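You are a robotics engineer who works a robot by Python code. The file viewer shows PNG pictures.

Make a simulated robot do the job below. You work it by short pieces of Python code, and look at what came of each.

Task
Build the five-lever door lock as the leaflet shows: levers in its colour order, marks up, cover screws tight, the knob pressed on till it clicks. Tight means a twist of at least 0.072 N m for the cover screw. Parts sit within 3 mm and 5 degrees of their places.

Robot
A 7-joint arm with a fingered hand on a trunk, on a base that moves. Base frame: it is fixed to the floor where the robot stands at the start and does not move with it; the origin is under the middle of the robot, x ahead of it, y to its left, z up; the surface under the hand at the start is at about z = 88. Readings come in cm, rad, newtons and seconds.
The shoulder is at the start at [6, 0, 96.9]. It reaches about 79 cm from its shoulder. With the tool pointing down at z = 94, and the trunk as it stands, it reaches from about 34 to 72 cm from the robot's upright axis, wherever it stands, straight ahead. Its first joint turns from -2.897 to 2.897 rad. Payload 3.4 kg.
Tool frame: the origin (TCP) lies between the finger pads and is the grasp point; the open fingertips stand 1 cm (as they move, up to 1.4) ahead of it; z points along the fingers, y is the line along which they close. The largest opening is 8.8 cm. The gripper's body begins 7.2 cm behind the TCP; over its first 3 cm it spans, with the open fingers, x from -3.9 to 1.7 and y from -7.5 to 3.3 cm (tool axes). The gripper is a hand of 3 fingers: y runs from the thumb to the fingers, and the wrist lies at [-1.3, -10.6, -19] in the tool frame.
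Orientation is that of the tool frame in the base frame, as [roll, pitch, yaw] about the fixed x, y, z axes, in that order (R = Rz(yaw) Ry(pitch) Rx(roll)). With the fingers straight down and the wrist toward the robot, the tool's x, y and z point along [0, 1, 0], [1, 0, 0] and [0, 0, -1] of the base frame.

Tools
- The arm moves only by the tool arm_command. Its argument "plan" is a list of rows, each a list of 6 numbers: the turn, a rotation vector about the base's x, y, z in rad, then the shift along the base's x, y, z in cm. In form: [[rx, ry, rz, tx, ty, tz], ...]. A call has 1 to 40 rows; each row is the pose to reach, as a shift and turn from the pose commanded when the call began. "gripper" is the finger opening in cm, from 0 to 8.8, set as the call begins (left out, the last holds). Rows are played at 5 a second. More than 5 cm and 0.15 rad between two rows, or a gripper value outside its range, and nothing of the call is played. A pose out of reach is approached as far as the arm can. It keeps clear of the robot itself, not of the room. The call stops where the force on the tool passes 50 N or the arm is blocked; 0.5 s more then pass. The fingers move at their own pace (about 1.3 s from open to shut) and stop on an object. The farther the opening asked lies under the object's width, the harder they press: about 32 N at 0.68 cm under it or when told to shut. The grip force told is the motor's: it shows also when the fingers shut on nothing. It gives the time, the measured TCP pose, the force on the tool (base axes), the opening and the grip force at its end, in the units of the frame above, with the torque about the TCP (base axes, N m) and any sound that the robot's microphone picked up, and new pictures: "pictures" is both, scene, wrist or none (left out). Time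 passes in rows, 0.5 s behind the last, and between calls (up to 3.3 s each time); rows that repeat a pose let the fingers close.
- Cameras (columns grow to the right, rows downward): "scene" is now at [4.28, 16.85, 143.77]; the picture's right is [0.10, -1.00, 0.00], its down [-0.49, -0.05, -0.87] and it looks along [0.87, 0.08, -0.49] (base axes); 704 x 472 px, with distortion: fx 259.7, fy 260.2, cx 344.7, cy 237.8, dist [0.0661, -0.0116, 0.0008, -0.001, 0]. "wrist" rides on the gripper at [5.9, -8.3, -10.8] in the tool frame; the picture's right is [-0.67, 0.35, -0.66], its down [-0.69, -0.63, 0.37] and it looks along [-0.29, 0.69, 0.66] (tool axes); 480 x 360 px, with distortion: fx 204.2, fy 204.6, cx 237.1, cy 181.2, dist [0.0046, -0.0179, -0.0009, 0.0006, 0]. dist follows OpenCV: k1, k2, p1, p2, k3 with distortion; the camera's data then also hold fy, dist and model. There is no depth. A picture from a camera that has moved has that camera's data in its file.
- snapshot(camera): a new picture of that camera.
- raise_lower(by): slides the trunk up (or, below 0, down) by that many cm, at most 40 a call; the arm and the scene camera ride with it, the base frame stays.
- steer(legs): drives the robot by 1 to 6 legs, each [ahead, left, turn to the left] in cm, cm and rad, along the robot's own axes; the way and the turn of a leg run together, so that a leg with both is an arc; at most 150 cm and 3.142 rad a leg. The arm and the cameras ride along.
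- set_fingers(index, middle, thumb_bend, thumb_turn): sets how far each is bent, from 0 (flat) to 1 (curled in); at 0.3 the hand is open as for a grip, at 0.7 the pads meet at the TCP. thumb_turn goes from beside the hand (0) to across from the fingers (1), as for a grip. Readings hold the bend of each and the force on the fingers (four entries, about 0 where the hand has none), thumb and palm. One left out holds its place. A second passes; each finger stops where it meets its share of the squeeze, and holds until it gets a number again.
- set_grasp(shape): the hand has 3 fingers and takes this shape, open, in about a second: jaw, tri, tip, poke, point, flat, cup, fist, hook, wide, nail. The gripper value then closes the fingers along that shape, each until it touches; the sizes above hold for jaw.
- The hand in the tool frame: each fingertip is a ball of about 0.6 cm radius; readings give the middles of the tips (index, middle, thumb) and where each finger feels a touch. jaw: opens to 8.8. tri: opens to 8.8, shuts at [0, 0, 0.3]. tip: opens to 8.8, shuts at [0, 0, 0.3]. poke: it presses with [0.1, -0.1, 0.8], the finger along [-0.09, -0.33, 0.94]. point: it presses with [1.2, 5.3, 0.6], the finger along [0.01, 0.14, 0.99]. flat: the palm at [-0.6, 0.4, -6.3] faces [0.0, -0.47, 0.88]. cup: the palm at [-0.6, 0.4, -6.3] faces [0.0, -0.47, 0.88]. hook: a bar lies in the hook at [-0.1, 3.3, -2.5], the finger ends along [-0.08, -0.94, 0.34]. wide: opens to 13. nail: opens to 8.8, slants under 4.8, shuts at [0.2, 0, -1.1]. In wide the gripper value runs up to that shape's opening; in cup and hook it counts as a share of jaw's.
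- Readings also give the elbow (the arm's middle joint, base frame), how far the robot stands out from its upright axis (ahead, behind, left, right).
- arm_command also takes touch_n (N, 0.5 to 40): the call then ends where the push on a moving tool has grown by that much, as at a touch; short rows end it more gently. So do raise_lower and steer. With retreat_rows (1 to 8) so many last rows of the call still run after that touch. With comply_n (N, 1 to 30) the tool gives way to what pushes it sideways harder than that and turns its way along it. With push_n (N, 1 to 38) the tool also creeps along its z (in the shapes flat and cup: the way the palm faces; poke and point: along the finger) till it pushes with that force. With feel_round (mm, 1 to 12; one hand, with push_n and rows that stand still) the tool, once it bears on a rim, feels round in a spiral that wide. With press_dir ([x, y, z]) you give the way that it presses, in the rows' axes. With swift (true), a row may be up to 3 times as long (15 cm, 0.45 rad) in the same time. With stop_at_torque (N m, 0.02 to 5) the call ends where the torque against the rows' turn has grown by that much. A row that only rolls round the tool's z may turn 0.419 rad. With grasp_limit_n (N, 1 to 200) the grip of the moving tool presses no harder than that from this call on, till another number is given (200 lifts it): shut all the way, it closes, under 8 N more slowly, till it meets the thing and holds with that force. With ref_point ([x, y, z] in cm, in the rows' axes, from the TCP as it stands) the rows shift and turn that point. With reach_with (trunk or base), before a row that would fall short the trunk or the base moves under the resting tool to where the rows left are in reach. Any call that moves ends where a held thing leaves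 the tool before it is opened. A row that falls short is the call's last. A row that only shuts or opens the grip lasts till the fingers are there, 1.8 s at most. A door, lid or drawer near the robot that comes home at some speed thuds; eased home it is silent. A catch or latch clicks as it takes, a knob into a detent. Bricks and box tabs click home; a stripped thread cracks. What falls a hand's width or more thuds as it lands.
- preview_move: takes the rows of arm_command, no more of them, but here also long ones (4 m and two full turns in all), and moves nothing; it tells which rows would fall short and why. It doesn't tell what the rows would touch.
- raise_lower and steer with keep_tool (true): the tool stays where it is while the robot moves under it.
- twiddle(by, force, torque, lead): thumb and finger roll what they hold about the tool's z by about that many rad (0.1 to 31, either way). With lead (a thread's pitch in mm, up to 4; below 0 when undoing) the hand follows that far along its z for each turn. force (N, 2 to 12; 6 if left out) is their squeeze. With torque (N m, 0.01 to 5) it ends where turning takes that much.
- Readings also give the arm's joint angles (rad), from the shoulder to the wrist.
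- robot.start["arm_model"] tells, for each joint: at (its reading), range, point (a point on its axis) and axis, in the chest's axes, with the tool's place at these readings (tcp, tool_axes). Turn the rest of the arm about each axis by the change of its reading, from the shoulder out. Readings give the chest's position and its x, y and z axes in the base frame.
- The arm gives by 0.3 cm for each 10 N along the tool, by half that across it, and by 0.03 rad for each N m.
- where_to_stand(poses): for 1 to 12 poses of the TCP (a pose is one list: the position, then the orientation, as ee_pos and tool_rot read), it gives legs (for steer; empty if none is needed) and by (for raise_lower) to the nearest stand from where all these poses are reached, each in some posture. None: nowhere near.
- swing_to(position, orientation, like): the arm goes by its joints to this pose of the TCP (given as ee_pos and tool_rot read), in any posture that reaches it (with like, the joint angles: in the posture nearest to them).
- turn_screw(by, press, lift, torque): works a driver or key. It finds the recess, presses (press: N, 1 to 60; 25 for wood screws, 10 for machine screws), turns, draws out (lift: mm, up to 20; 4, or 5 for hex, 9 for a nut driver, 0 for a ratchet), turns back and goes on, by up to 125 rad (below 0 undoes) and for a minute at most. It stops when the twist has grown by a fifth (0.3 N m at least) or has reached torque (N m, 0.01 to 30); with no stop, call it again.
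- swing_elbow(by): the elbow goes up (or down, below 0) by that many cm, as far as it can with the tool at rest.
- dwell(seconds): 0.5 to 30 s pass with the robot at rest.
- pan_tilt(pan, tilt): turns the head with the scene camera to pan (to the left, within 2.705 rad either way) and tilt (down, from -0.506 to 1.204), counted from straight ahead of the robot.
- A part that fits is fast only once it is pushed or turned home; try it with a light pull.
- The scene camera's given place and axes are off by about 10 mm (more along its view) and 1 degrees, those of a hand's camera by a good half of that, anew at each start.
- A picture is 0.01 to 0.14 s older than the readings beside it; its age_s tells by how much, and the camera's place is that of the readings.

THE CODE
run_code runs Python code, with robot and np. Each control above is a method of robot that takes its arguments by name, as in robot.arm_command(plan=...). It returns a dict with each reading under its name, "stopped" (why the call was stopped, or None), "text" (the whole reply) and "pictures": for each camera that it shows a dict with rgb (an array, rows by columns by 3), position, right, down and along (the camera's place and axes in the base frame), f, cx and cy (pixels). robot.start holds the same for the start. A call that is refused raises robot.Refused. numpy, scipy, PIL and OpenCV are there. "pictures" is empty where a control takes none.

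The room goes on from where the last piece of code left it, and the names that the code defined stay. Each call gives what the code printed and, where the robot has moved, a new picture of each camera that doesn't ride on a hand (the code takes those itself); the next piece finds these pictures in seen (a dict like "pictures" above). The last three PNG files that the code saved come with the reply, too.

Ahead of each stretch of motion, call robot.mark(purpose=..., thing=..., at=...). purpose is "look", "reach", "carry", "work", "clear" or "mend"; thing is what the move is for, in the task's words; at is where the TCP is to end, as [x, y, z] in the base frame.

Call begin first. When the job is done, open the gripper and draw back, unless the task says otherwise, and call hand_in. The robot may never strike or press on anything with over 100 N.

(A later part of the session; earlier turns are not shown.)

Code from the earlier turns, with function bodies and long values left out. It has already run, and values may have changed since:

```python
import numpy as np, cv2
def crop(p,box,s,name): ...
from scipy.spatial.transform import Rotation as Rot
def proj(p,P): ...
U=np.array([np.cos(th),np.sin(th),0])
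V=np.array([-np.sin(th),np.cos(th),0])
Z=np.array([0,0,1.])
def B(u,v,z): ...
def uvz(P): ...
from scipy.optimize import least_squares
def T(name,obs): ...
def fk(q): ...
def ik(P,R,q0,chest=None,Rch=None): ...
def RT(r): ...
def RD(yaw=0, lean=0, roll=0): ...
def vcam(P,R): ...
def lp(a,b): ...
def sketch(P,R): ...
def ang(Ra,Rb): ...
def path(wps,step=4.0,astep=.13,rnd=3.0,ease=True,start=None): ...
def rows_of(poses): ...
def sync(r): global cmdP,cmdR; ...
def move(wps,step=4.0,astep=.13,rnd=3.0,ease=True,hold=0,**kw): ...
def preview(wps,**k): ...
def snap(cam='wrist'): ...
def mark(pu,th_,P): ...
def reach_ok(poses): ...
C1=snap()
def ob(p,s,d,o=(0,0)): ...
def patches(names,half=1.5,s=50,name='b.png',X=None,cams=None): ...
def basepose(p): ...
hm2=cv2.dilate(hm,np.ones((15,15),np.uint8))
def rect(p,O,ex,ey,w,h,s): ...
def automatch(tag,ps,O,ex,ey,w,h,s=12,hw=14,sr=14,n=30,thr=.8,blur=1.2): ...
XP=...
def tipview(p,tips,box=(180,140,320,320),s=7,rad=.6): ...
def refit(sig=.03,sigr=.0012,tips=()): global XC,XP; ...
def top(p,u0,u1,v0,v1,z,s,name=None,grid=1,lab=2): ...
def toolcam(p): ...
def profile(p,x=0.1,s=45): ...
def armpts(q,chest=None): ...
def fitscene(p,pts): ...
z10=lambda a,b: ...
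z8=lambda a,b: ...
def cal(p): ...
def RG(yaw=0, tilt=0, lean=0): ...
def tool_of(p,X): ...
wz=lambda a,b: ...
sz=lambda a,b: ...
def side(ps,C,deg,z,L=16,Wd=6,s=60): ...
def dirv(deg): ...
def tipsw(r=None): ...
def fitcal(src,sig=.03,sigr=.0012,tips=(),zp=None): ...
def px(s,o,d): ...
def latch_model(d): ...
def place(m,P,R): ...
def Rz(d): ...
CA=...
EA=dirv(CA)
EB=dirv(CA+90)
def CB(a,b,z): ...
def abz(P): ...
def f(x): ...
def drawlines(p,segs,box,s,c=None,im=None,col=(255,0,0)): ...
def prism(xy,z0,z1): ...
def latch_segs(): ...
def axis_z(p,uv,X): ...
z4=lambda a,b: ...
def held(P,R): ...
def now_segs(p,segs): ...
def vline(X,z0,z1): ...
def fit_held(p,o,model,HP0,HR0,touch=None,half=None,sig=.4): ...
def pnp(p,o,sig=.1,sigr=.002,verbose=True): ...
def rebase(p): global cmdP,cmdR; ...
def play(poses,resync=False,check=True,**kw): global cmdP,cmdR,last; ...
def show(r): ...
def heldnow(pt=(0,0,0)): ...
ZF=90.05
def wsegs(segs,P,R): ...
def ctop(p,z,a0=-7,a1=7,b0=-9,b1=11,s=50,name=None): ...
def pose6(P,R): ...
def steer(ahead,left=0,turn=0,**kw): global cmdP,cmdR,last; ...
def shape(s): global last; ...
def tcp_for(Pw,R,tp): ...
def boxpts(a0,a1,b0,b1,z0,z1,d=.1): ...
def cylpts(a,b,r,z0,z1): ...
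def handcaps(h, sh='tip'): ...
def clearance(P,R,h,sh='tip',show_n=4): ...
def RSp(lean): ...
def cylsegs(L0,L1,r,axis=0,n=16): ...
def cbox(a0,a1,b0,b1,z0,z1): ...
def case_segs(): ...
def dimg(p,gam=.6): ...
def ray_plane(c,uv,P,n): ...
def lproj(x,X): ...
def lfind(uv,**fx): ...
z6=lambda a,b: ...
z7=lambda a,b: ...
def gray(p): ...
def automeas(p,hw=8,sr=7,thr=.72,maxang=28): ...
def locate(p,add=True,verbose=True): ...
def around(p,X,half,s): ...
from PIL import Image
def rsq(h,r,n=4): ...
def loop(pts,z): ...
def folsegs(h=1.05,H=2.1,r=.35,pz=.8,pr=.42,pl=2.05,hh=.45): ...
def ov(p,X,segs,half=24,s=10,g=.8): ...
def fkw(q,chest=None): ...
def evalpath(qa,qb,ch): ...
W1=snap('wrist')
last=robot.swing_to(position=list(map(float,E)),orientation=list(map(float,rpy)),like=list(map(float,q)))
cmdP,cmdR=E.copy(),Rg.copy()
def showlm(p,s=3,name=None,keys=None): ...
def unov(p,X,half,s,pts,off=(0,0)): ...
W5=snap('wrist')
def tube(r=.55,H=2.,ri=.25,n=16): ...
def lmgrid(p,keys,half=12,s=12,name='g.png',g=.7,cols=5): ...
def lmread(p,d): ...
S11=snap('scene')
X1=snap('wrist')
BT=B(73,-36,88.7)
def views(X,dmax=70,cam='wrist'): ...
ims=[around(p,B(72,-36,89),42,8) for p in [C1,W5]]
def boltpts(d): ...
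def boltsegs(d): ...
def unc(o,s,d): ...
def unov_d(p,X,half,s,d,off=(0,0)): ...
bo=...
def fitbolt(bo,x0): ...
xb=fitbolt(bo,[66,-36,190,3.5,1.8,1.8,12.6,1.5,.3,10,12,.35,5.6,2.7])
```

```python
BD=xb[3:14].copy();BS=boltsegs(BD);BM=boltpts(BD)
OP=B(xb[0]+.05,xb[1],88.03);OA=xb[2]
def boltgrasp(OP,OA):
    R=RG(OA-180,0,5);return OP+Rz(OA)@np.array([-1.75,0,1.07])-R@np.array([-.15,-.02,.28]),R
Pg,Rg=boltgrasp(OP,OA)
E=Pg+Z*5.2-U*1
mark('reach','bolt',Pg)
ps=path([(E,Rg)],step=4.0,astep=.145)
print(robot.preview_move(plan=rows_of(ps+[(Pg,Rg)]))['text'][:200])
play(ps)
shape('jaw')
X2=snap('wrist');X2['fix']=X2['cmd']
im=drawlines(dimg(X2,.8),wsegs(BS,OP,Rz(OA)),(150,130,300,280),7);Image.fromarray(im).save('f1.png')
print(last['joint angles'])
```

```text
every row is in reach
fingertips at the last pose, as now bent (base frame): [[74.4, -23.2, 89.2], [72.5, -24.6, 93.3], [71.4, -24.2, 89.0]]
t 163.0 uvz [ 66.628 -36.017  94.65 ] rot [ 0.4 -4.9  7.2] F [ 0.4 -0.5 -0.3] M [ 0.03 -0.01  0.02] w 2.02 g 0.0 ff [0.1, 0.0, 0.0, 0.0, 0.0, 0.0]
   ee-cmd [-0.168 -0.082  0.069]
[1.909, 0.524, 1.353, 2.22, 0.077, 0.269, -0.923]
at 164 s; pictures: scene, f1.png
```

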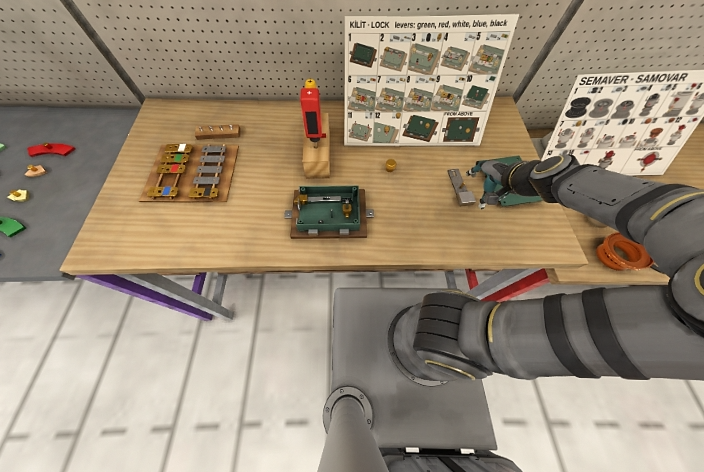

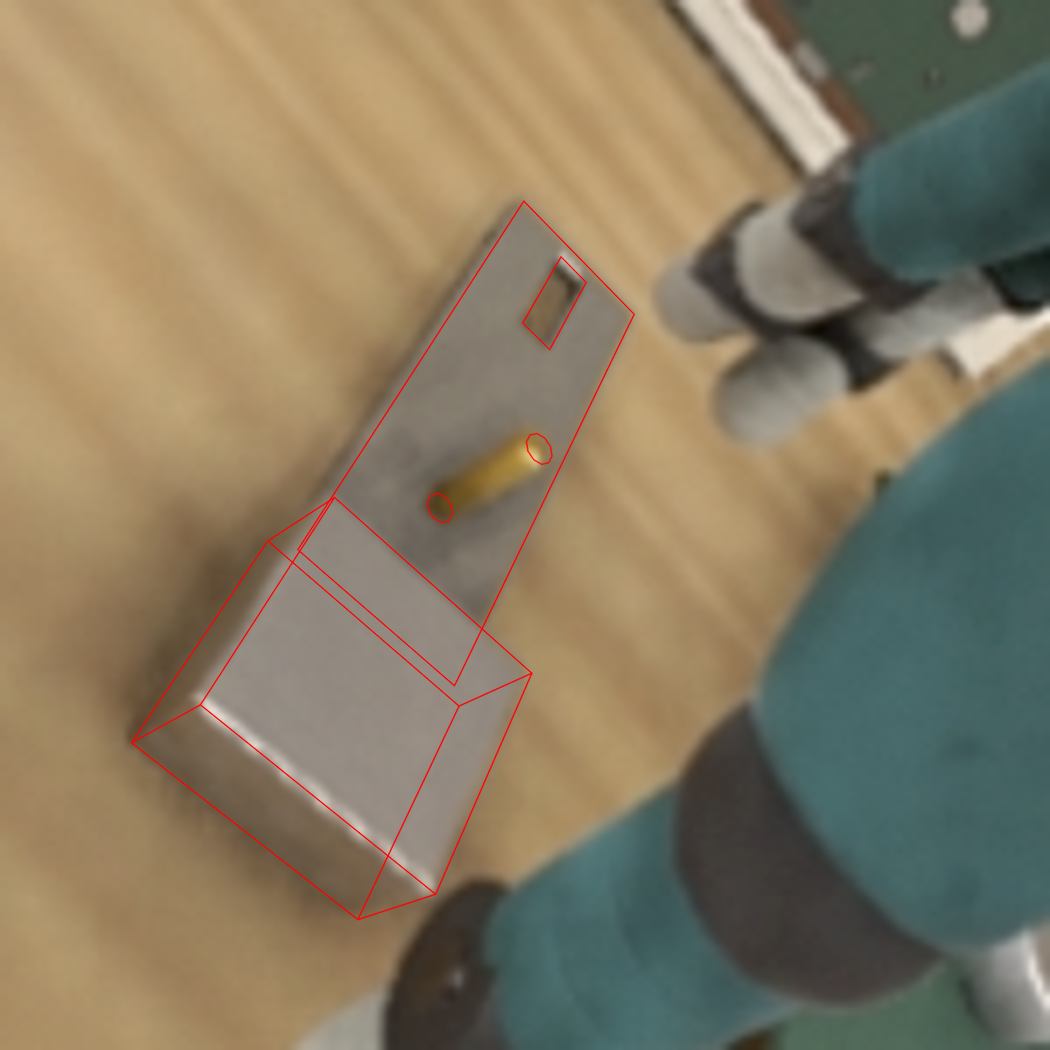

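```python
BD[2]=1.6;BD[10]=2.6;BS=boltsegs(BD);BM=boltpts(BD)
OP=OP+V*.03
Pg,Rg=boltgrasp(OP,OA)
HR=Rg.T@Rz(OA);HP=Rg.T@(OP-Pg)
Pp,Rp=held(CB(-1.96,10.2,94),Rz(CA+90))
ps=path([(Pg,Rg),(Pg+Z*5,Rg),(B(62,-15,98),RG(-40,0,5)),(Pp+Z*2,Rp),(Pp-Z*4,Rp)],step=8,astep=.3)
print(len(ps));print(robot.preview_move(plan=rows_of(ps))['text'][:300])
q=np.array(last['joint angles'])
for P,R in ps:
    q,e=ik(P,R,q);print(np.round(uvz(P)),np.round(q,2),round(e,2),np.round(uvz(armpts(q)[3])))
```

```text
10
would fall short: row 4 (row 4: joint 4 at its end (1 is at the shoulder); short by 3.8 cm and 0.14 rad; another posture of the arm reaches the last pose; with reach_with the robot looks for a place from which the rows are in reach)
fingertips at the last pose, as now bent (base frame): [[59.7, 15.9
[ 68. -36.  91.] [ 1.71  0.61  1.16  2.21  0.03  0.15 -0.93] 0.0 [ 31. -35. 128.]
[ 67. -34.  95.] [ 1.85  0.46  1.34  2.25  0.12  0.2  -0.85] 0.0 [ 30. -32. 130.]
[ 65. -27.  96.] [ 2.84  0.17  2.56  2.5  -0.52  0.06  0.41] 0.0 [ 29. -21. 133.]
[ 63. -20.  97.] [ 2.36  0.31  2.56  2.56 -1.29  0.61  1.69] 0.1 [ 28. -24. 133.]
[ 62. -13.  98.] [ 1.98  0.15  2.56  2.41 -1.03  0.98  2.01] 0.0 [ 32. -21. 133.]
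[62. -5. 98.] [ 1.82 -0.17  2.56  2.1  -0.69  1.16  2.14] 0.0 [ 34. -12. 132.]
[61.  2. 98.] [ 1.78 -0.49  2.56  1.72 -0.37  1.4   2.2 ] 0.0 [ 35.  -5. 129.]
[61.  9. 97.] [ 1.84 -0.81  2.56  1.25 -0.11  1.7   2.32] 0.0 [ 38.   1. 123.]
[61. 10. 93.] [ 1.84 -0.91  2.56  1.22 -0.05  1.66  2.35] 0.0 [ 38.   2. 121.]
[61. 10. 91.] [ 1.84 -0.94  2.56  1.23 -0.03  1.62  2.36] 0.0 [ 38.   2. 120.]
at 164 s; pictures: scene
```

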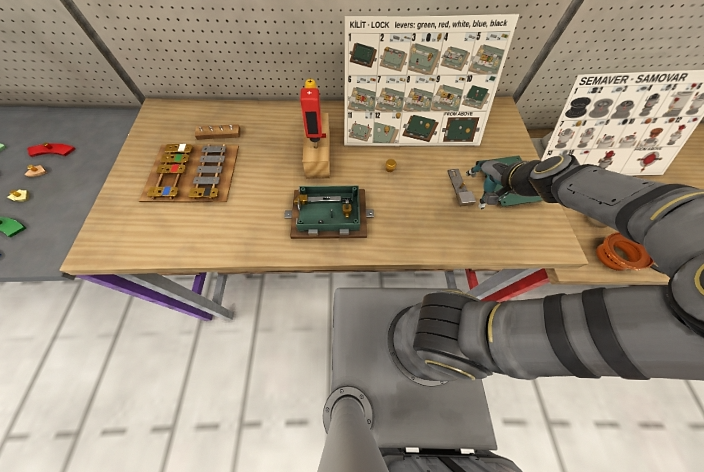

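```python
def carrywps(): return [(Pg+Z*4.5+U*.5,Rg),(B(70,-28,97.5),RG(-35,0,5)),(B(68,-14,98),RG(-72,0,5)),(Pp+Z*2.2-V*2+U*.5,Rp),(Pp,Rp)]
ps=path([(Pg,Rg)]+carrywps()+[(Pp-Z*4,Rp)],step=4.5,astep=.14,rnd=5)
print(len(ps));print(robot.preview_move(plan=rows_of(ps))['text'][:300])
q=np.array(last['joint angles'])
for P,R in ps[::2]:
    q,e=ik(P,R,q);print(np.round(uvz(P)),np.round(q,2),round(e,2),np.round(uvz(armpts(q)[3])))
```

```text
21
every row is in reach
fingertips at the last pose, as now bent (base frame): [[59.7, 15.9, 91.5], [58.2, 16.0, 91.3], [57.3, 25.3, 90.7]]
[ 67. -36.  92.] [ 1.78  0.57  1.22  2.21  0.05  0.19 -0.92] 0.0 [ 30. -34. 129.]
[ 68. -35.  94.] [ 1.75  0.5   1.24  2.19  0.09  0.21 -0.86] 0.0 [ 31. -33. 130.]
[ 69. -33.  95.] [ 1.63  0.18  1.23  2.3   0.31  0.08 -0.58] 0.0 [ 33. -25. 133.]
[ 70. -30.  97.] [ 1.84 -0.23  1.55  2.32  0.54  0.13 -0.26] 0.0 [ 35. -14. 133.]
[ 70. -25.  98.] [ 1.67 -0.7   1.48  2.27  0.66  0.38  0.19] 0.0 [ 35.  -3. 127.]
[ 69. -20.  98.] [ 1.56 -1.05  1.47  2.16  0.64  0.73  0.68] 0.0 [ 33.   3. 120.]
[ 68. -13.  98.] [ 1.53 -1.24  1.48  1.96  0.6   1.11  1.07] 0.0 [ 33.   6. 116.]
[65. -5. 98.] [ 1.45 -1.31  1.49  1.78  0.59  1.39  1.33] 0.0 [ 31.   6. 114.]
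[63.  3. 98.] [ 1.46 -1.35  1.52  1.51  0.62  1.67  1.59] 0.0 [ 31.   7. 113.]
[61. 10. 95.] [ 1.53 -1.41  1.6   1.21  0.71  1.85  1.84] 0.0 [ 32.   7. 111.]
[61. 10. 91.] [ 1.52 -1.46  1.65  1.23  0.75  1.8   1.89] 0.0 [ 32.   7. 110.]
at 164 s; pictures: scene
```

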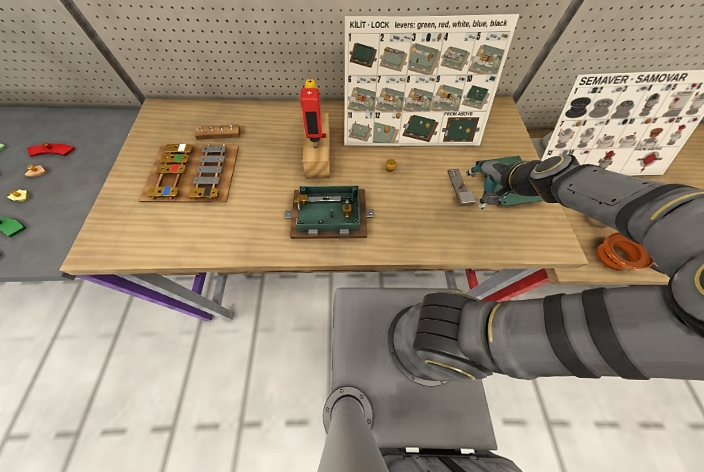

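```python
mark('reach','bolt',Pg)
bk=-dirv(OA-180)*.08
play([(Pg+Z*4.7-U*.7,Rg),(Pg+Z*4.1-U*.4,Rg),(Pg+Z*3.5-U*.2,Rg),(Pg+Z*2.9+bk,Rg),(Pg+Z*2.4+bk,Rg),(Pg+Z*2.0+bk,Rg)],gripper=4.25)
X3=snap('wrist');X3['fix']=X3['cmd'];print(last['fingertips'],last['joint angles'])
im=drawlines(dimg(X3,.8),wsegs(BS,OP,Rz(OA)),(160,130,310,280),7);Image.fromarray(im).save('f1.png')
print([np.round(Rz(OA).T@(t-OP),2) for t in tipsw()])
```

```text
t 165.7 uvz [ 67.565 -35.888  91.47 ] rot [ 0.4 -4.9  7.2] F [-1.   0.6  0.5] M [-0.02 -0.04  0.02] w 4.21 g 0.1 ff [0.0, 0.0, 0.1, 0.0, 0.0, 0.0]
   ee-cmd [-0.152  0.027  0.089]
[[0.53, 2.67, 0.33], [-0.91, 2.68, 0.33], [0.0, -2.78, 0.33]] [1.742, 0.592, 1.187, 2.208, 0.035, 0.176, -0.927]
[array([4.33, 9.95, 3.34]), array([ 4.56, 11.37,  3.34]), array([9.77, 9.54, 2.87])]
at 166 s; pictures: scene, f1.png
```

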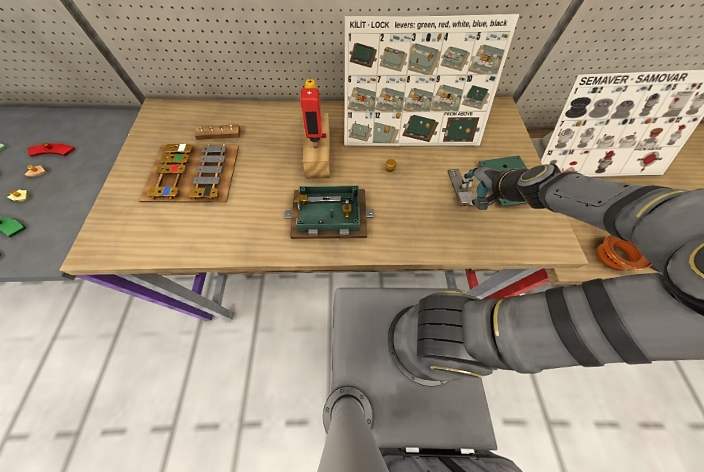

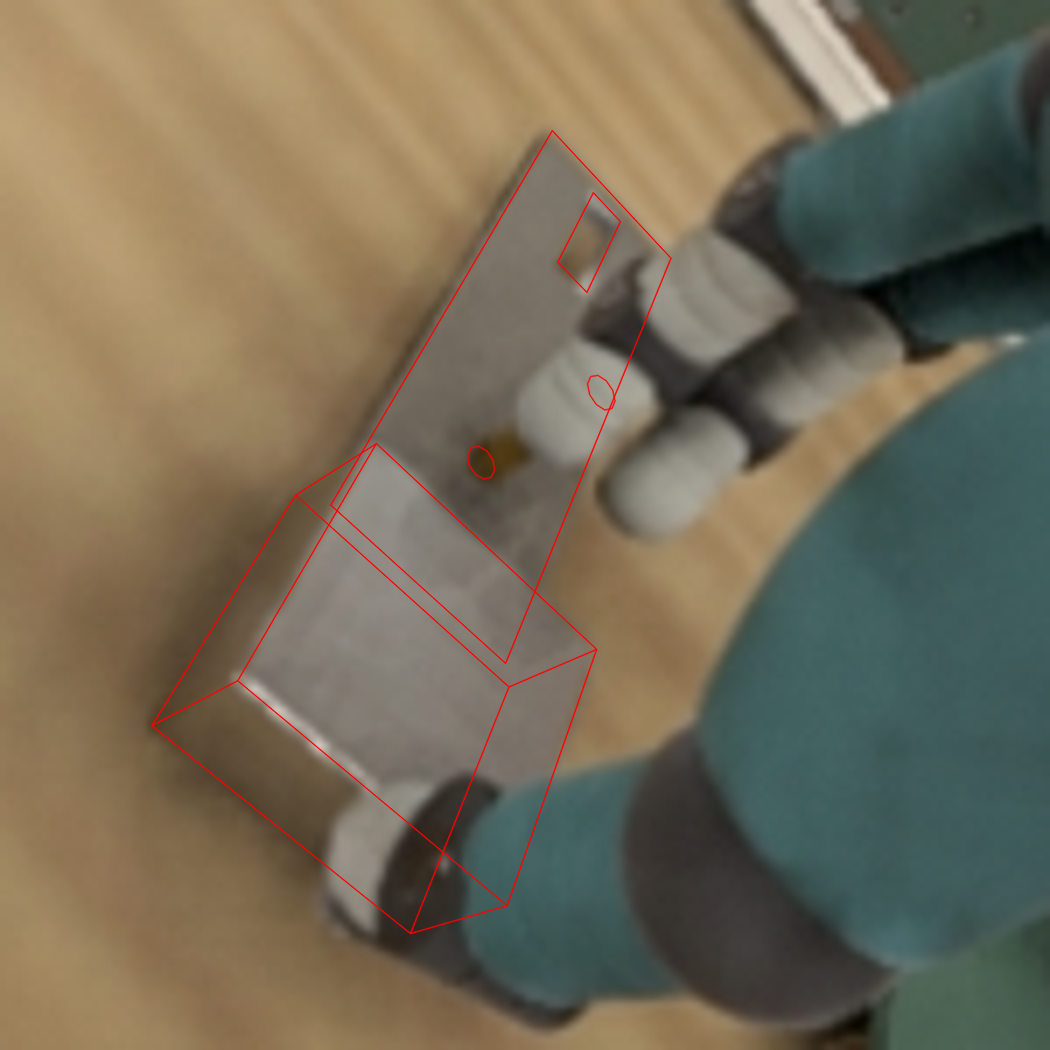

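```python
r=play([(Pg+Z*d+bk*k,Rg) for d,k in ((1.4,1),(.8,1),(.3,.6),(0,0))],touch_n=3)
if not r['stopped']:
    play([(Pg,Rg)],gripper=2.0,grasp_limit_n=16)
print(last['fingertips'],last['touch'])
X4=snap('wrist');X4['fix']=X4['cmd']
im=drawlines(dimg(X4,.8),wsegs(BS,OP,Rz(OA)),(160,120,310,270),7);Image.fromarray(im).save('f1.png')
```

```text
t 167.1 uvz [ 67.689 -35.93   89.42 ] rot [ 0.4 -5.   7.3] F [ 0.1 -1.4  0.5] M [ 0.02 -0.03 -0.02] w 4.22 g 0.0 ff [0.0, 0.7, 0.1, 0.0, 0.1, 0.1]
   > touch: [-, [-0.35, 3.89, -0.8], -]
   ee-cmd [-0.106 -0.025  0.039]
t 168.5 uvz [ 67.708 -35.882  89.41 ] rot [ 0.3 -5.   7.3] F [ 0.3 -0.4 -0.4] M [-0.01  0.   -0.02] w 3.11 g 13.0 ff [7.1, 4.1, 0.1, 0.1, 10.4, 0.1]
   > mean force: [-0.09, -0.02, 0.15]
   > touch: [[0.55, 1.81, 0.28], [-0.92, 1.75, 0.28], [0.02, -1.88, 0.29]]
   ee-cmd [-0.088  0.023  0.029]
[[0.49, 2.2, 0.32], [-0.87, 2.15, 0.27], [-0.04, -2.17, 0.25]] [[0.55, 1.81, 0.28], [-0.92, 1.75, 0.28], [0.02, -1.88, 0.29]]
at 168 s; pictures: scene, f1.png
```

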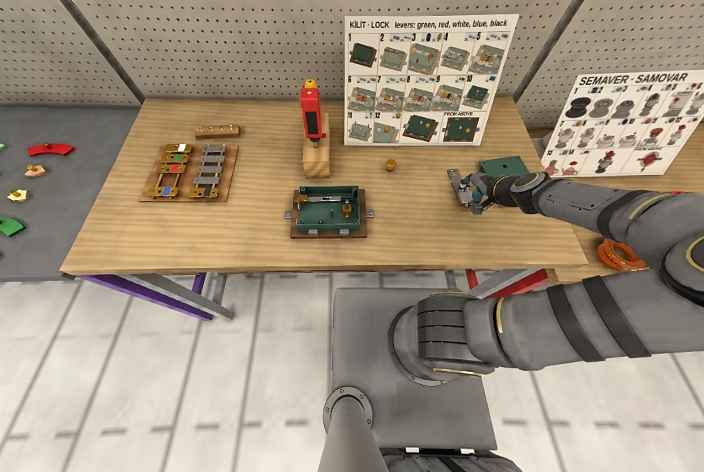

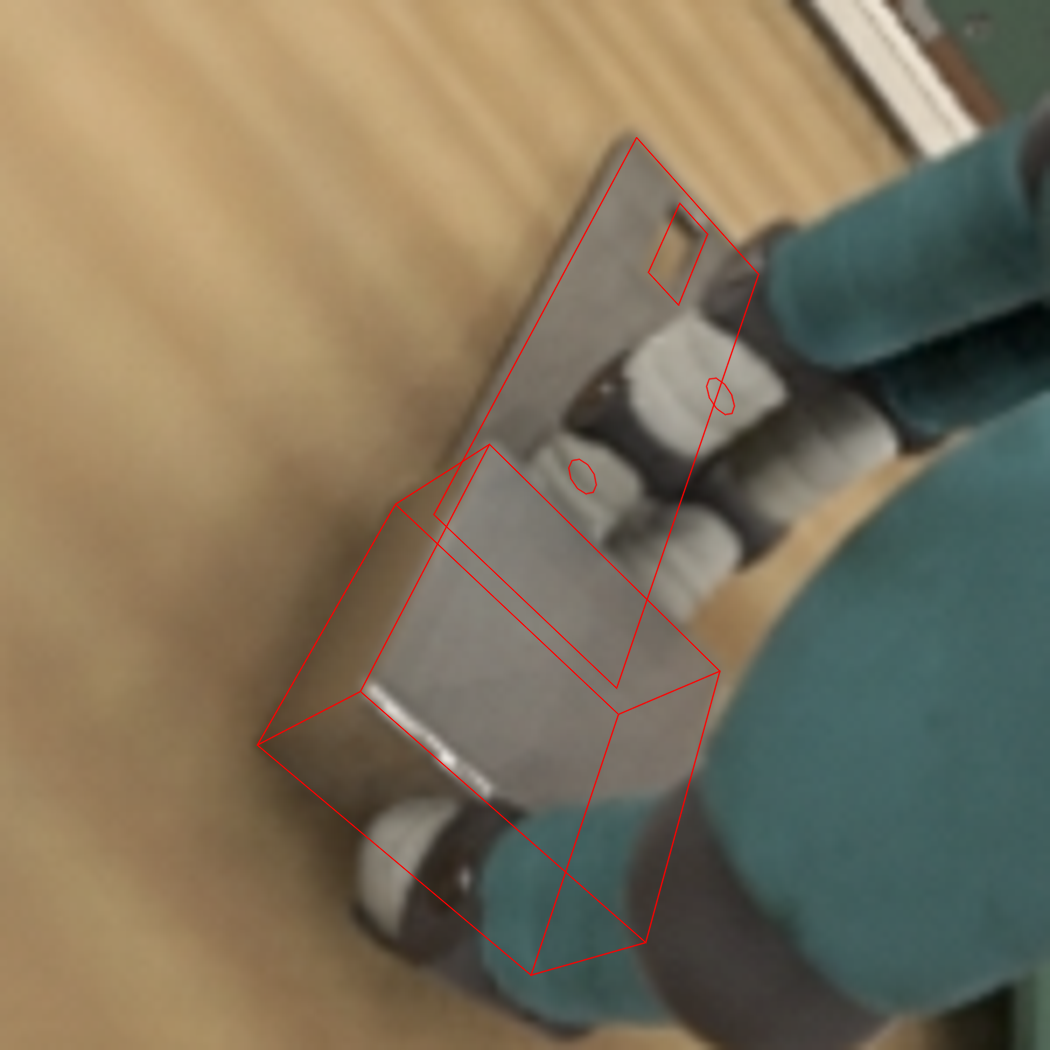

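```python
mark('carry','bolt',Pp-Z*3.95)
ps=path([(Pg+Z*4.5+U*.5,Rg),(B(70,-28,97.5),RG(-35,0,5)),(B(68,-14,98.5),RG(-72,0,5)),(Pp+Z*2.6-V*1+U*.5,Rp),(Pp,Rp)],step=4.0,astep=.13,rnd=5)
play(ps)
X5=snap('wrist');locate(X5,add=False)
showlm(X5,3,'l1.png')
print(last['fingertips'],last['touch'],last['joint angles'])
```

```text
t 174.8 uvz [61.071 10.038 95.42 ] rot [ -3.6  -4.1 -89.1] F [ 0.7 -0.2 -2.2] M [ 0.03 -0.04 -0.01] w 3.01 g 16.3 ff [9.5, 4.7, 0.0, 0.0, 13.6, 0.0]
   > touch: [[0.48, 1.85, 0.33], [-0.86, 1.78, 0.29], [0.1, -1.82, 0.28]]
   ee-cmd [-0.014 -0.105  0.069]
few landmarks ['stFLb', 'tabL']
[[0.54, 2.08, 0.31], [-0.87, 2.15, 0.27], [0.11, -2.19, 0.2]] [[0.48, 1.85, 0.33], [-0.86, 1.78, 0.29], [0.1, -1.82, 0.28]] [1.593, -1.082, 2.03, 1.227, 0.307, 1.721, 2.087]
at 175 s; pictures: scene, l1.png
```

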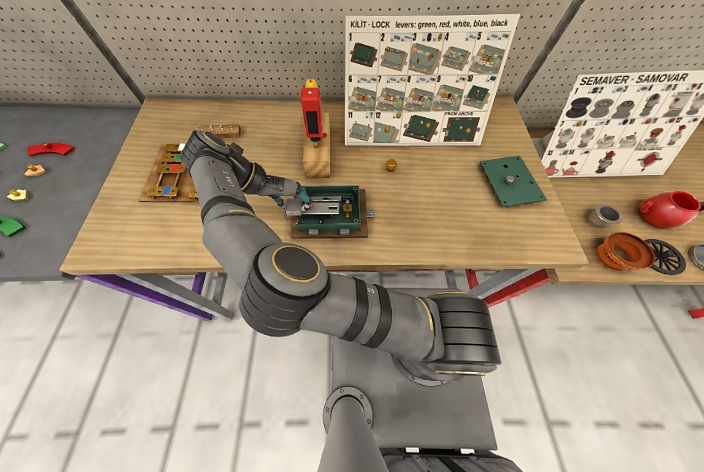

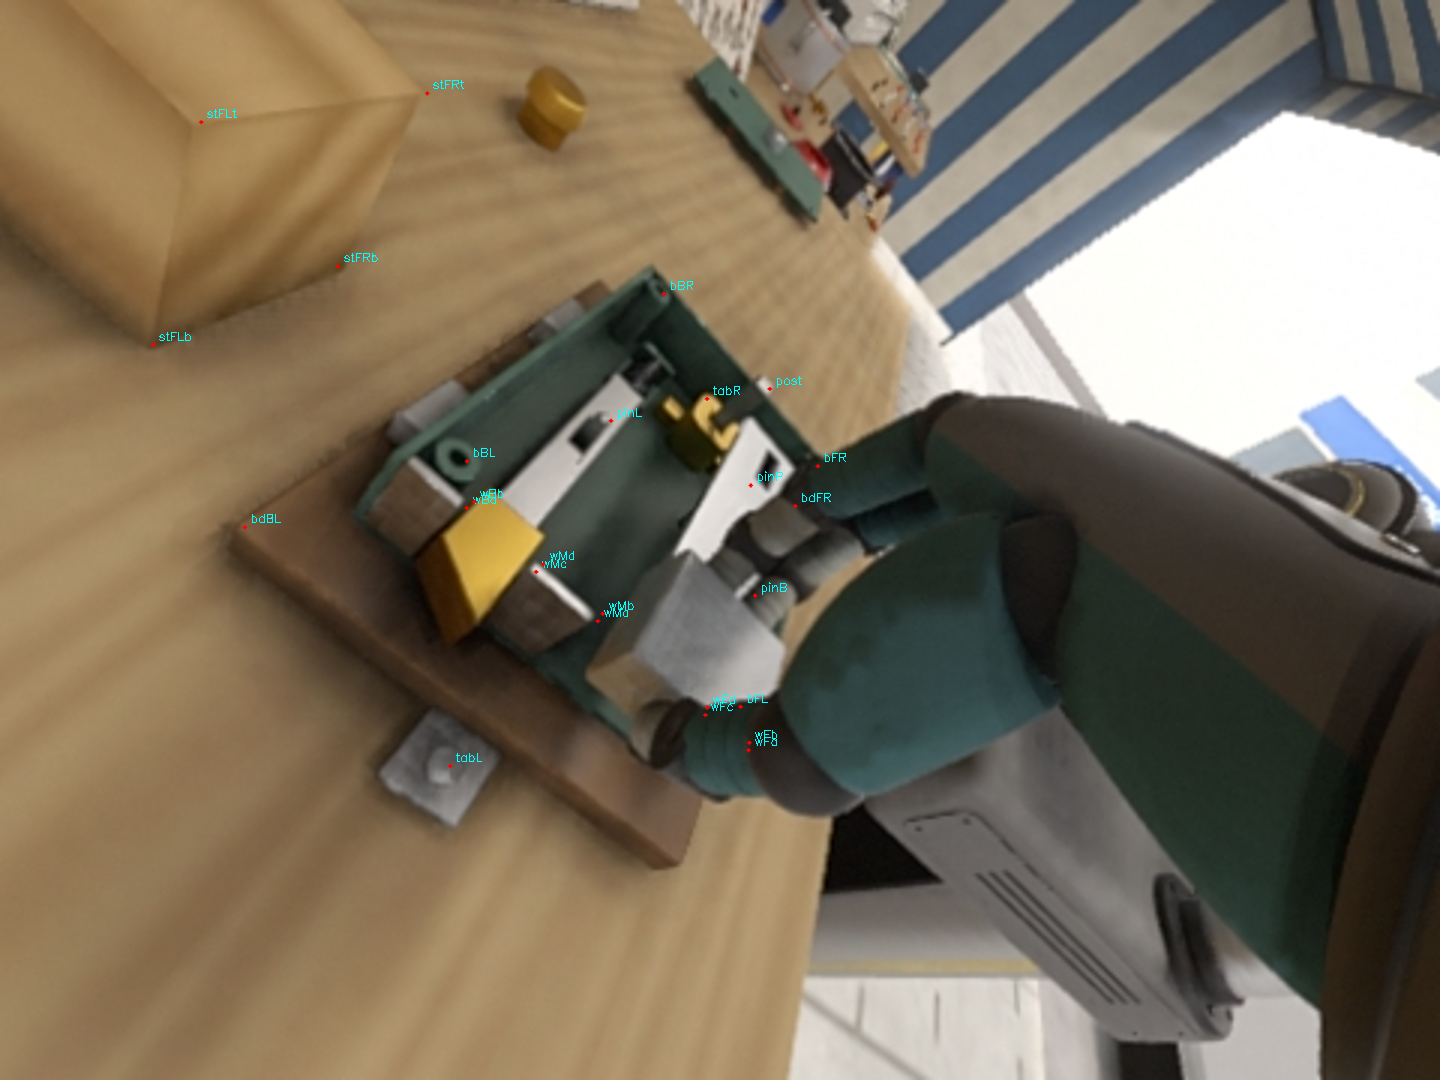

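```python
X5['fix']=X5['cmd']
lmgrid(X5,['bBL','bBR','pinL','post','tabL','wMa','wMc','wBa','stFLb','stFLt','stFRt','stFRb'],cols=6,s=10,g=.6)
Pf,Rf=X5['fix']
im=drawlines(dimg(X5,.8),wsegs(BS,Pf+Rf@HP,Rf@HR),(185,130,285,250),9);Image.fromarray(im).save('f1.png')
im=drawlines(dimg(X5,.8),[],(185,130,285,250),9);Image.fromarray(im).save('f2.png')
```

```text
at 175 s; pictures: g.png, f1.png, f2.png
```

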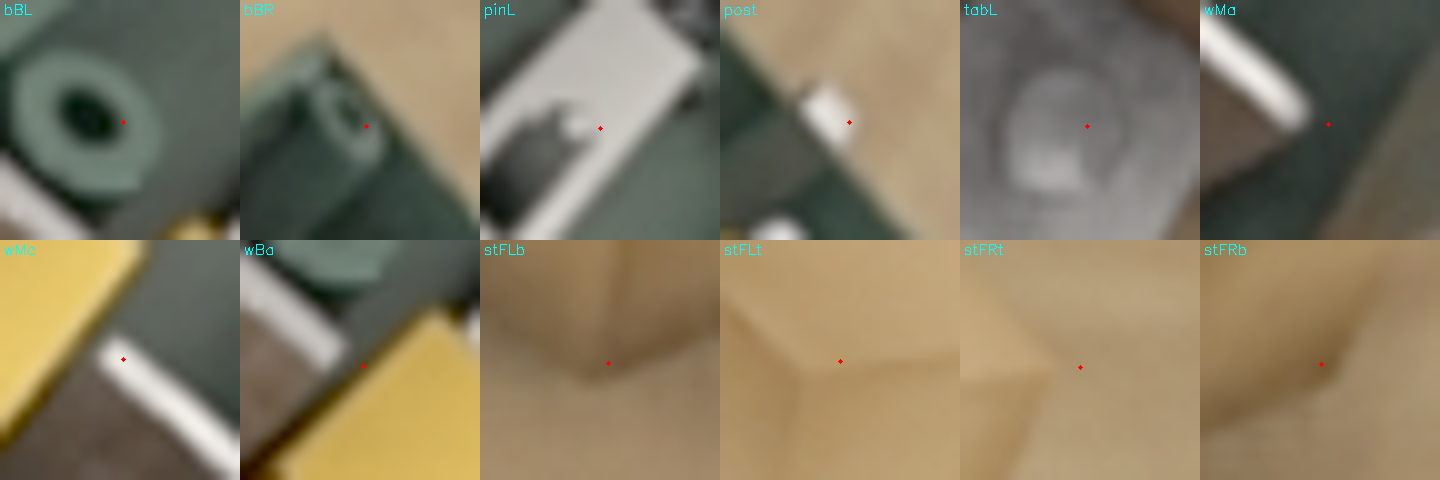

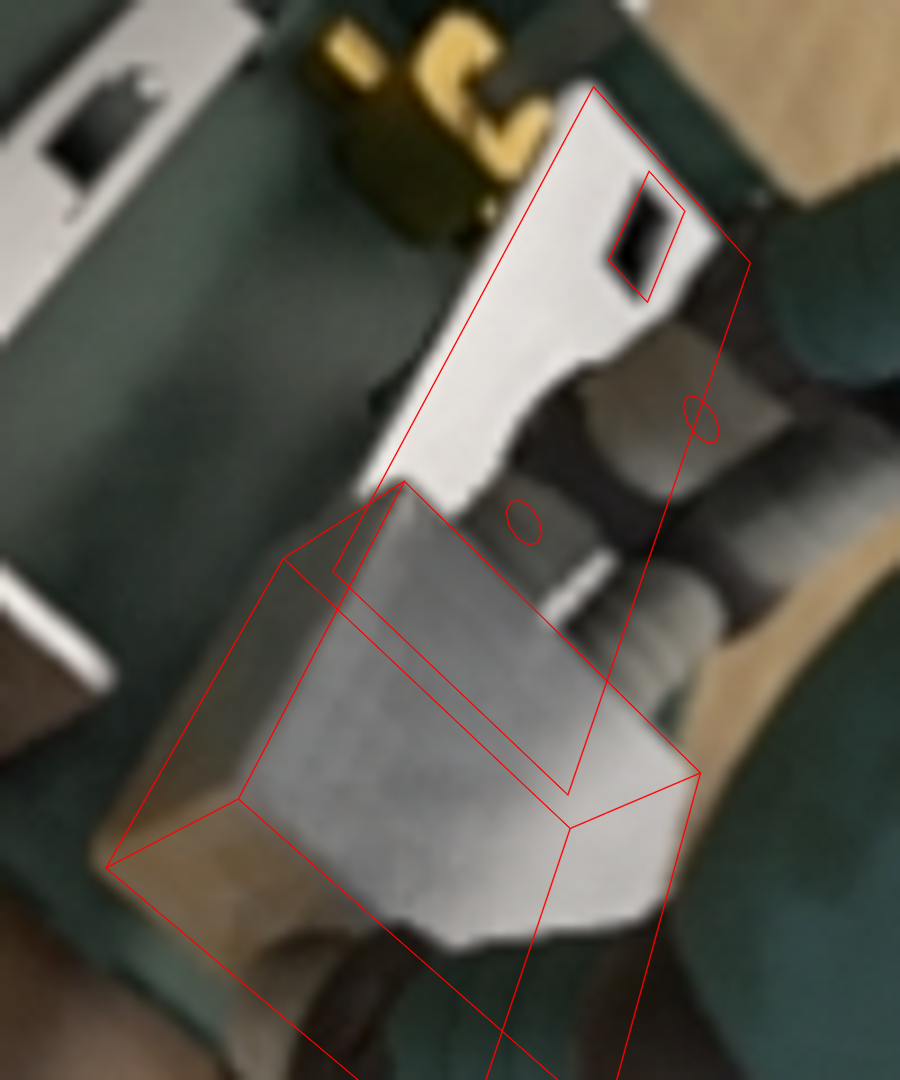

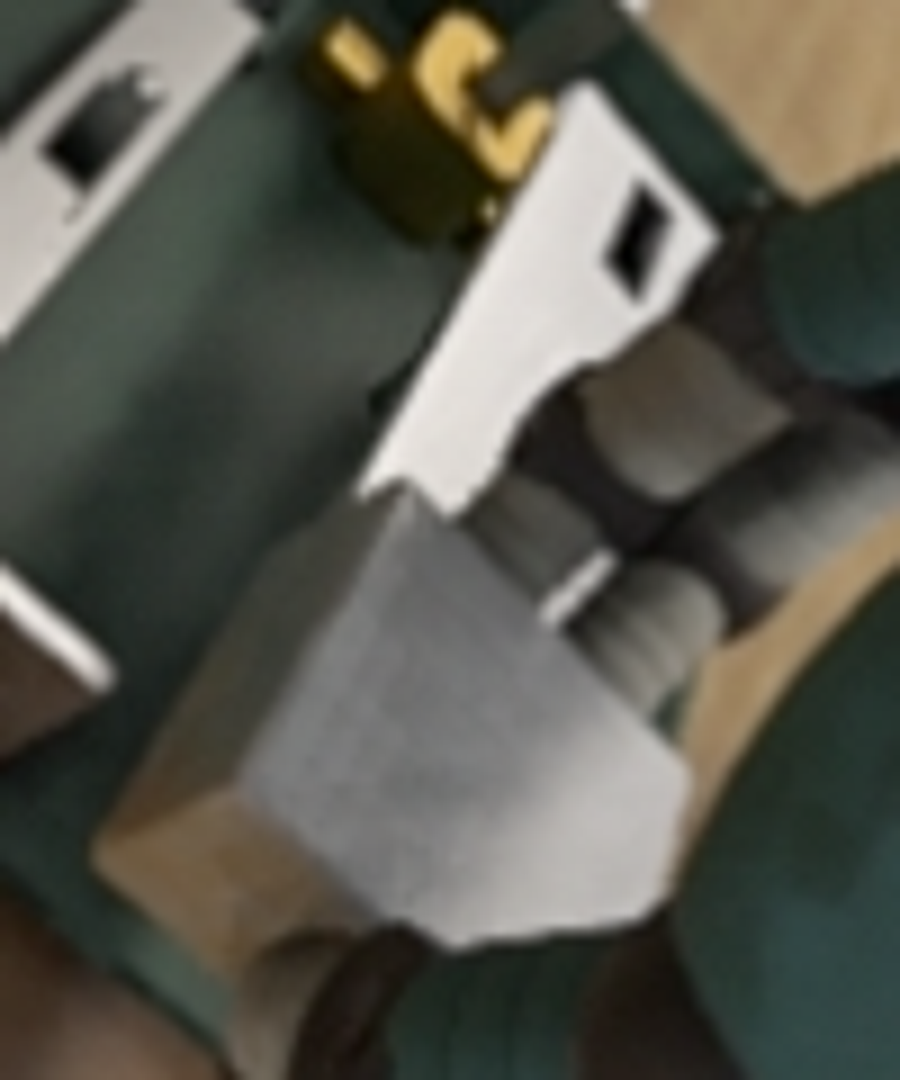

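```python
o=lmread(X5,dict(bBL=(88,117),bBR=(346,114),pinL=(574,122),post=(829,114),tabL=(1063,128),wMa=(1296,132),wMc=(97,356),wBa=(331,370),stFLb=(593,382),stFLt=(806,370),stFRt=(1055,368)))
pnp(X5,o,sig=.2,sigr=.005)
oh=unc((185,130),9,dict(tL=(583,78),snL=(603,258),snR=(640,300),sfL=(640,176),sfR=(675,212),htiL=(403,482),htoL=(235,788),hboL=(90,862),hbiL=(272,552)))
def fith(p,o,M,HP0,HR0,sp=(.08,.05,.08),sr=(.02,.02,.02),sig=.5):
    def f(x):
        Rh=Rot.from_rotvec(x[3:]).as_matrix()@HR0;e=[(proj(toolcam(p),HP0+x[:3]+Rh@np.array(M[k]))-o[k])/sig for k in o]
        return np.concatenate(e+[x[:3]/sp,x[3:]/sr])
    s=least_squares(f,np.zeros(6),loss='soft_l1',f_scale=2);print('res',np.round(s.fun[:-6]*sig,1),'d',s.x[:3],np.degrees(s.x[3:]));return HP0+s.x[:3],Rot.from_rotvec(s.x[3:]).as_matrix()@HR0
HP1,HR1=fith(X5,oh,BM,HP,HR)
Pf,Rf=X5['fix']
for n,pt in dict(face=(0,0,0),wall=(-2.4,0,0),inner=(-3.5,0,0),slotnear=(-10.25,0,0),pin=(-11,0,0),tail=(-12.75,0,0),sideL=(-2,-1.87,0),sideR=(-2,1.87,0)).items(): print(n,abz(Pf+Rf@(HP1+HR1@np.array(pt))),abz(Pf+Rf@(HP+HR@np.array(pt))))
print(abz(XP['wMa']),abz(XP['wFc']),abz(XP['wFd']),abz(XP['wMb']))
```

```text
pnp [-0.149  0.069  0.099] [ 0.236  0.033 -0.101] {'bBL': [0.5, 0.5], 'bBR': [0.3, 0.9], 'pinL': [0.6, 0.4], 'post': [0.3, 0.4], 'tabL': [0.1, -0.5], 'wMa': [0.4, -1.0], 'wMc': [-0.3, 0.2], 'wBa': [0.1, -0.3], 'stFLb': [-0.5, -1.2], 'stFLt': [-0.5, 0.3], 'stFRt': [-0.5, 0.2]}
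res [ 0.3  0.8 -0.3  0.1 -0.2  0.1  0.1 -0.6  0.1 -0.1 -0.5 -0.6 -0.3  0.5  0.8 -0.1  0.4  0.1] d [ 0.084 -0.012  0.016] [0.291 0.838 0.139]
face [-2.03  10.184 94.159] [-2.115 10.174 94.176]
wall [-2.037  7.785 94.135] [-2.118  7.774 94.164]
inner [-2.04   6.685 94.124] [-2.12   6.674 94.159]
slotnear [-2.058 -0.065 94.057] [-2.131 -0.076 94.126]
pin [-2.06  -0.815 94.05 ] [-2.132 -0.826 94.123]
tail [-2.065 -2.565 94.033] [-2.135 -2.576 94.114]
sideL [-0.166  8.179 94.175] [-0.248  8.171 94.174]
sideR [-3.905  8.19  94.103] [-3.988  8.177 94.158]
[ 0.094  7.941 92.887] [-3.917  7.904 92.87 ] [-3.935  7.616 92.807] [ 0.078  7.632 92.856]
at 175 s; pictures: none, as the robot has not moved
```

```python
HP,HR=HP1,HR1
P0=cmdP+EA*.11
r=play([(P0-Z*d,Rp) for d in (.3,.55,.8,1.1)],touch_n=3)
X6=snap('wrist');X6['fix']=(cmdP+X5['fix'][0]-X5['cmd'][0],X5['fix'][1])
Pf,Rf=X6['fix']
pin=wsegs(tube(.275,3.4,.17),CB(-1.96,-.78,ZF),np.eye(3))
im=drawlines(dimg(X6,.8),wsegs(BS,Pf+Rf@HP,Rf@HR),(185,130,285,250),9);im=drawlines(X6,pin,(185,130,285,250),9,im=im,col=(0,255,255))
Image.fromarray(np.hstack([im,drawlines(dimg(X6,1.2),[],(225,130,285,250),9)])).save('f1.png')
```

```text
t 176.1 uvz [61.141 10.147 94.22 ] rot [ -3.6  -4.1 -89.1] F [-0.8 -0.6 -3.4] M [ 0.02 -0.   -0.04] w 2.99 g 16.3 ff [9.2, 4.4, 0.0, 0.0, 13.5, 0.1]
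   > touch: [[0.51, 1.82, 0.3], [-0.95, 1.79, 0.23], [0.0, -1.79, 0.29]]
   ee-cmd [-0.054  0.003 -0.031]
at 176 s; pictures: scene, f1.png
```

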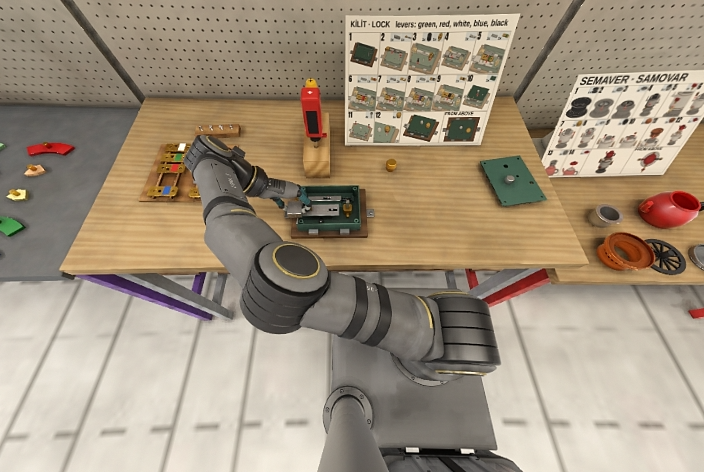

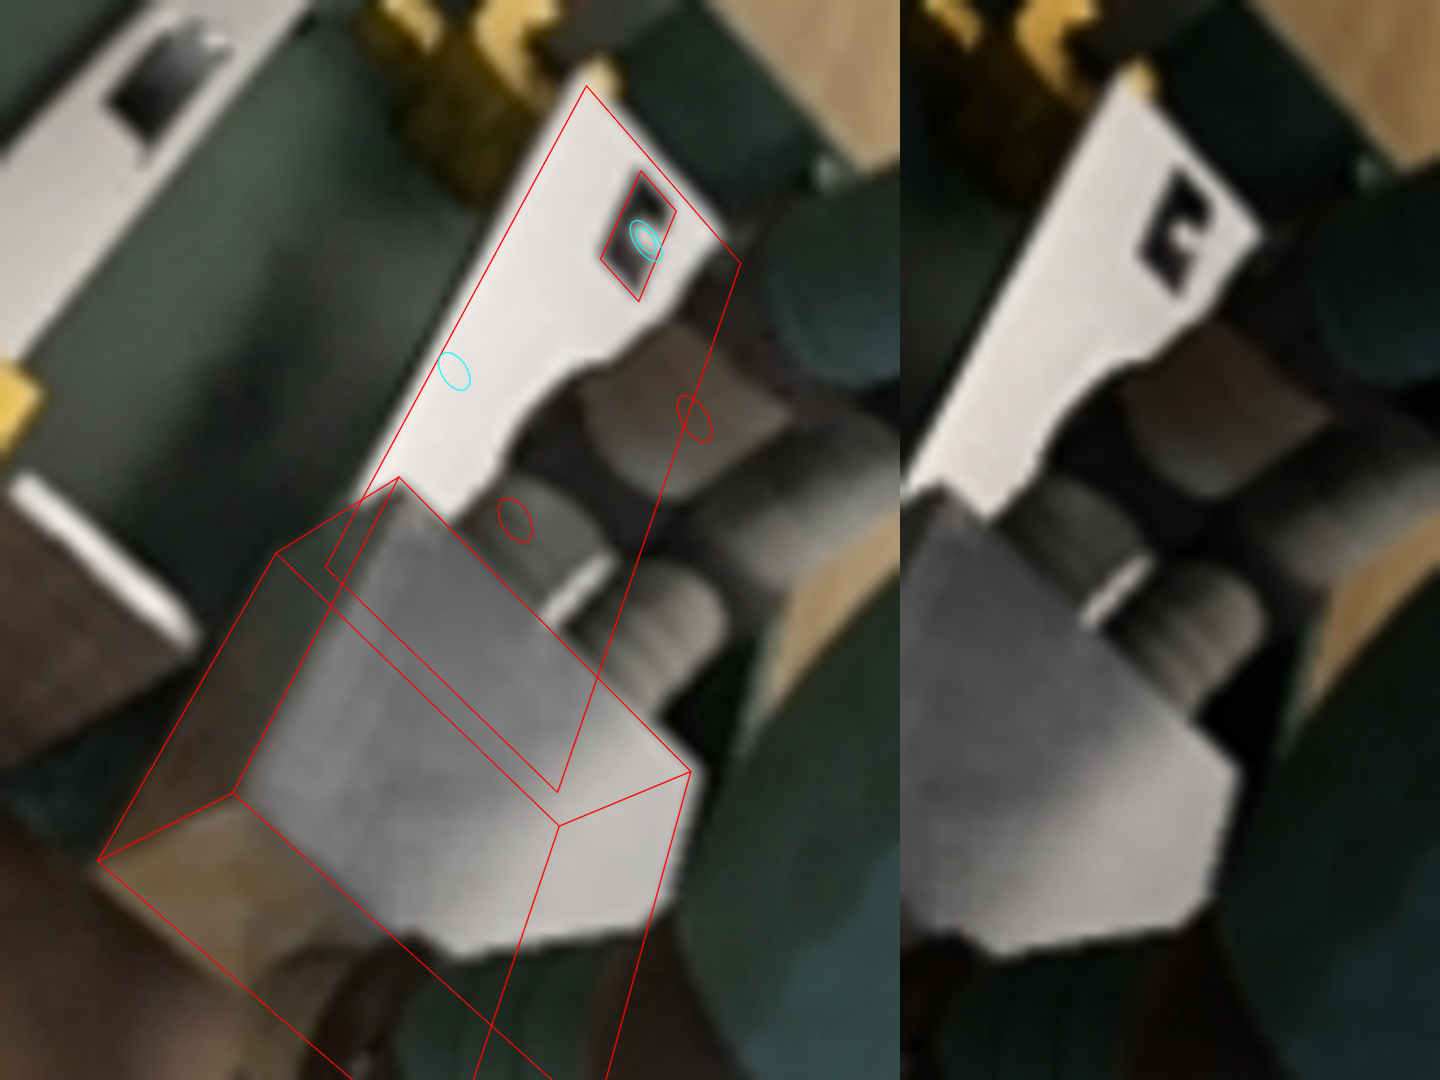

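```python
for v in views(B(76,36,89.3),42): print(v)
W1['fix']=W1['cmd']
top(W1,66,90,29,44,89.3,40,'f1.png');
```

```text
(np.float64(24.1), 'A1', [106.0, 85.0], [78.0, 20.0, 108.0])
(np.float64(27.5), 'W1', [68.0, 53.0], [59.0, 27.0, 109.0])
(np.float64(34.7), 'C3', [201.0, 121.0], [62.0, 13.0, 111.0])
at 176 s; pictures: f1.png
```

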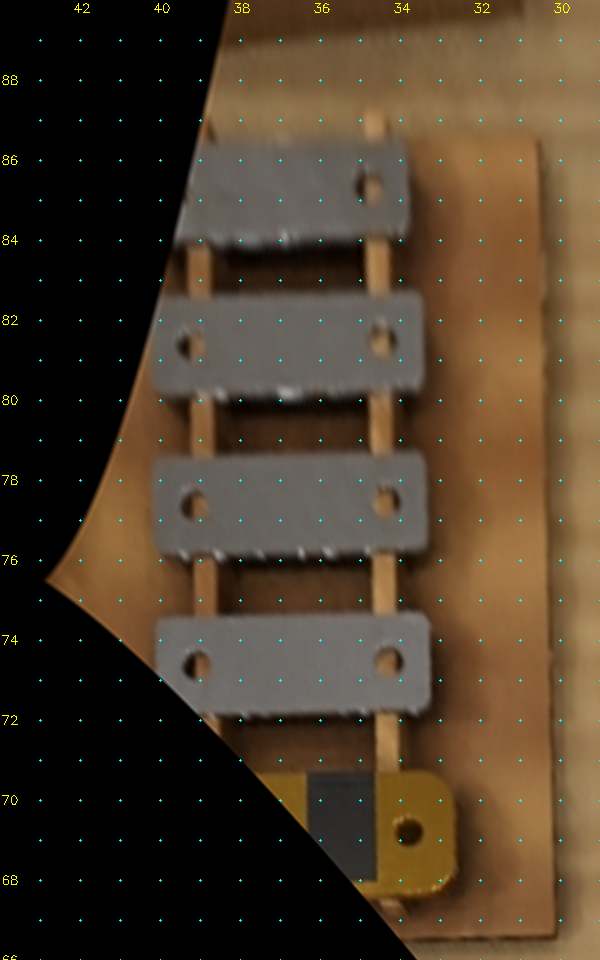

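```python
P0=cmdP.copy()
r=play([(P0-Z*d-EB*s,Rp) for d,s in ((.25,0),(.5,0),(.9,.05),(1.4,.15),(1.9,.25),(2.4,.32),(2.75,.34),(2.95,.34),(3.1,.34),(3.25,.34))],touch_n=3.5)
print(r['stopped'],'down',P0[2]-cmdP[2])
X7=snap('wrist');X7['fix']=(cmdP+X5['fix'][0]-X5['cmd'][0],X5['fix'][1])
Pf,Rf=X7['fix'];print(abz(Pf+Rf@HP))
im=drawlines(dimg(X7,.8),wsegs(BS,Pf+Rf@HP,Rf@HR),(185,120,305,250),8);im=drawlines(X7,pin,(185,120,305,250),8,im=im,col=(0,255,255))
Image.fromarray(im).save('f1.png')
```

```text
t 178.9 uvz [61.018  9.681 91.17 ] rot [ -3.6  -4.  -89.1] F [ 1.9 -0.2 -0.2] M [0.04 0.   0.03] w 2.99 g 15.8 ff [9.0, 5.2, 0.0, 0.1, 14.5, 0.0]
   > touch: [[0.66, 1.8, 0.29], [-0.93, 1.8, 0.23], [0.03, -1.77, 0.29]]
   > stopped in row 10: the force on the tool changed by as much as was asked
   ee-cmd [-0.182 -0.123  0.   ]
stopped in row 10: the force on the tool changed by as much as was asked; the commanded pose now lies on the row's line, as far along as the tool got down 3.0806776303206362
[-1.92   9.844 89.978]
at 179 s; pictures: scene, f1.png
```

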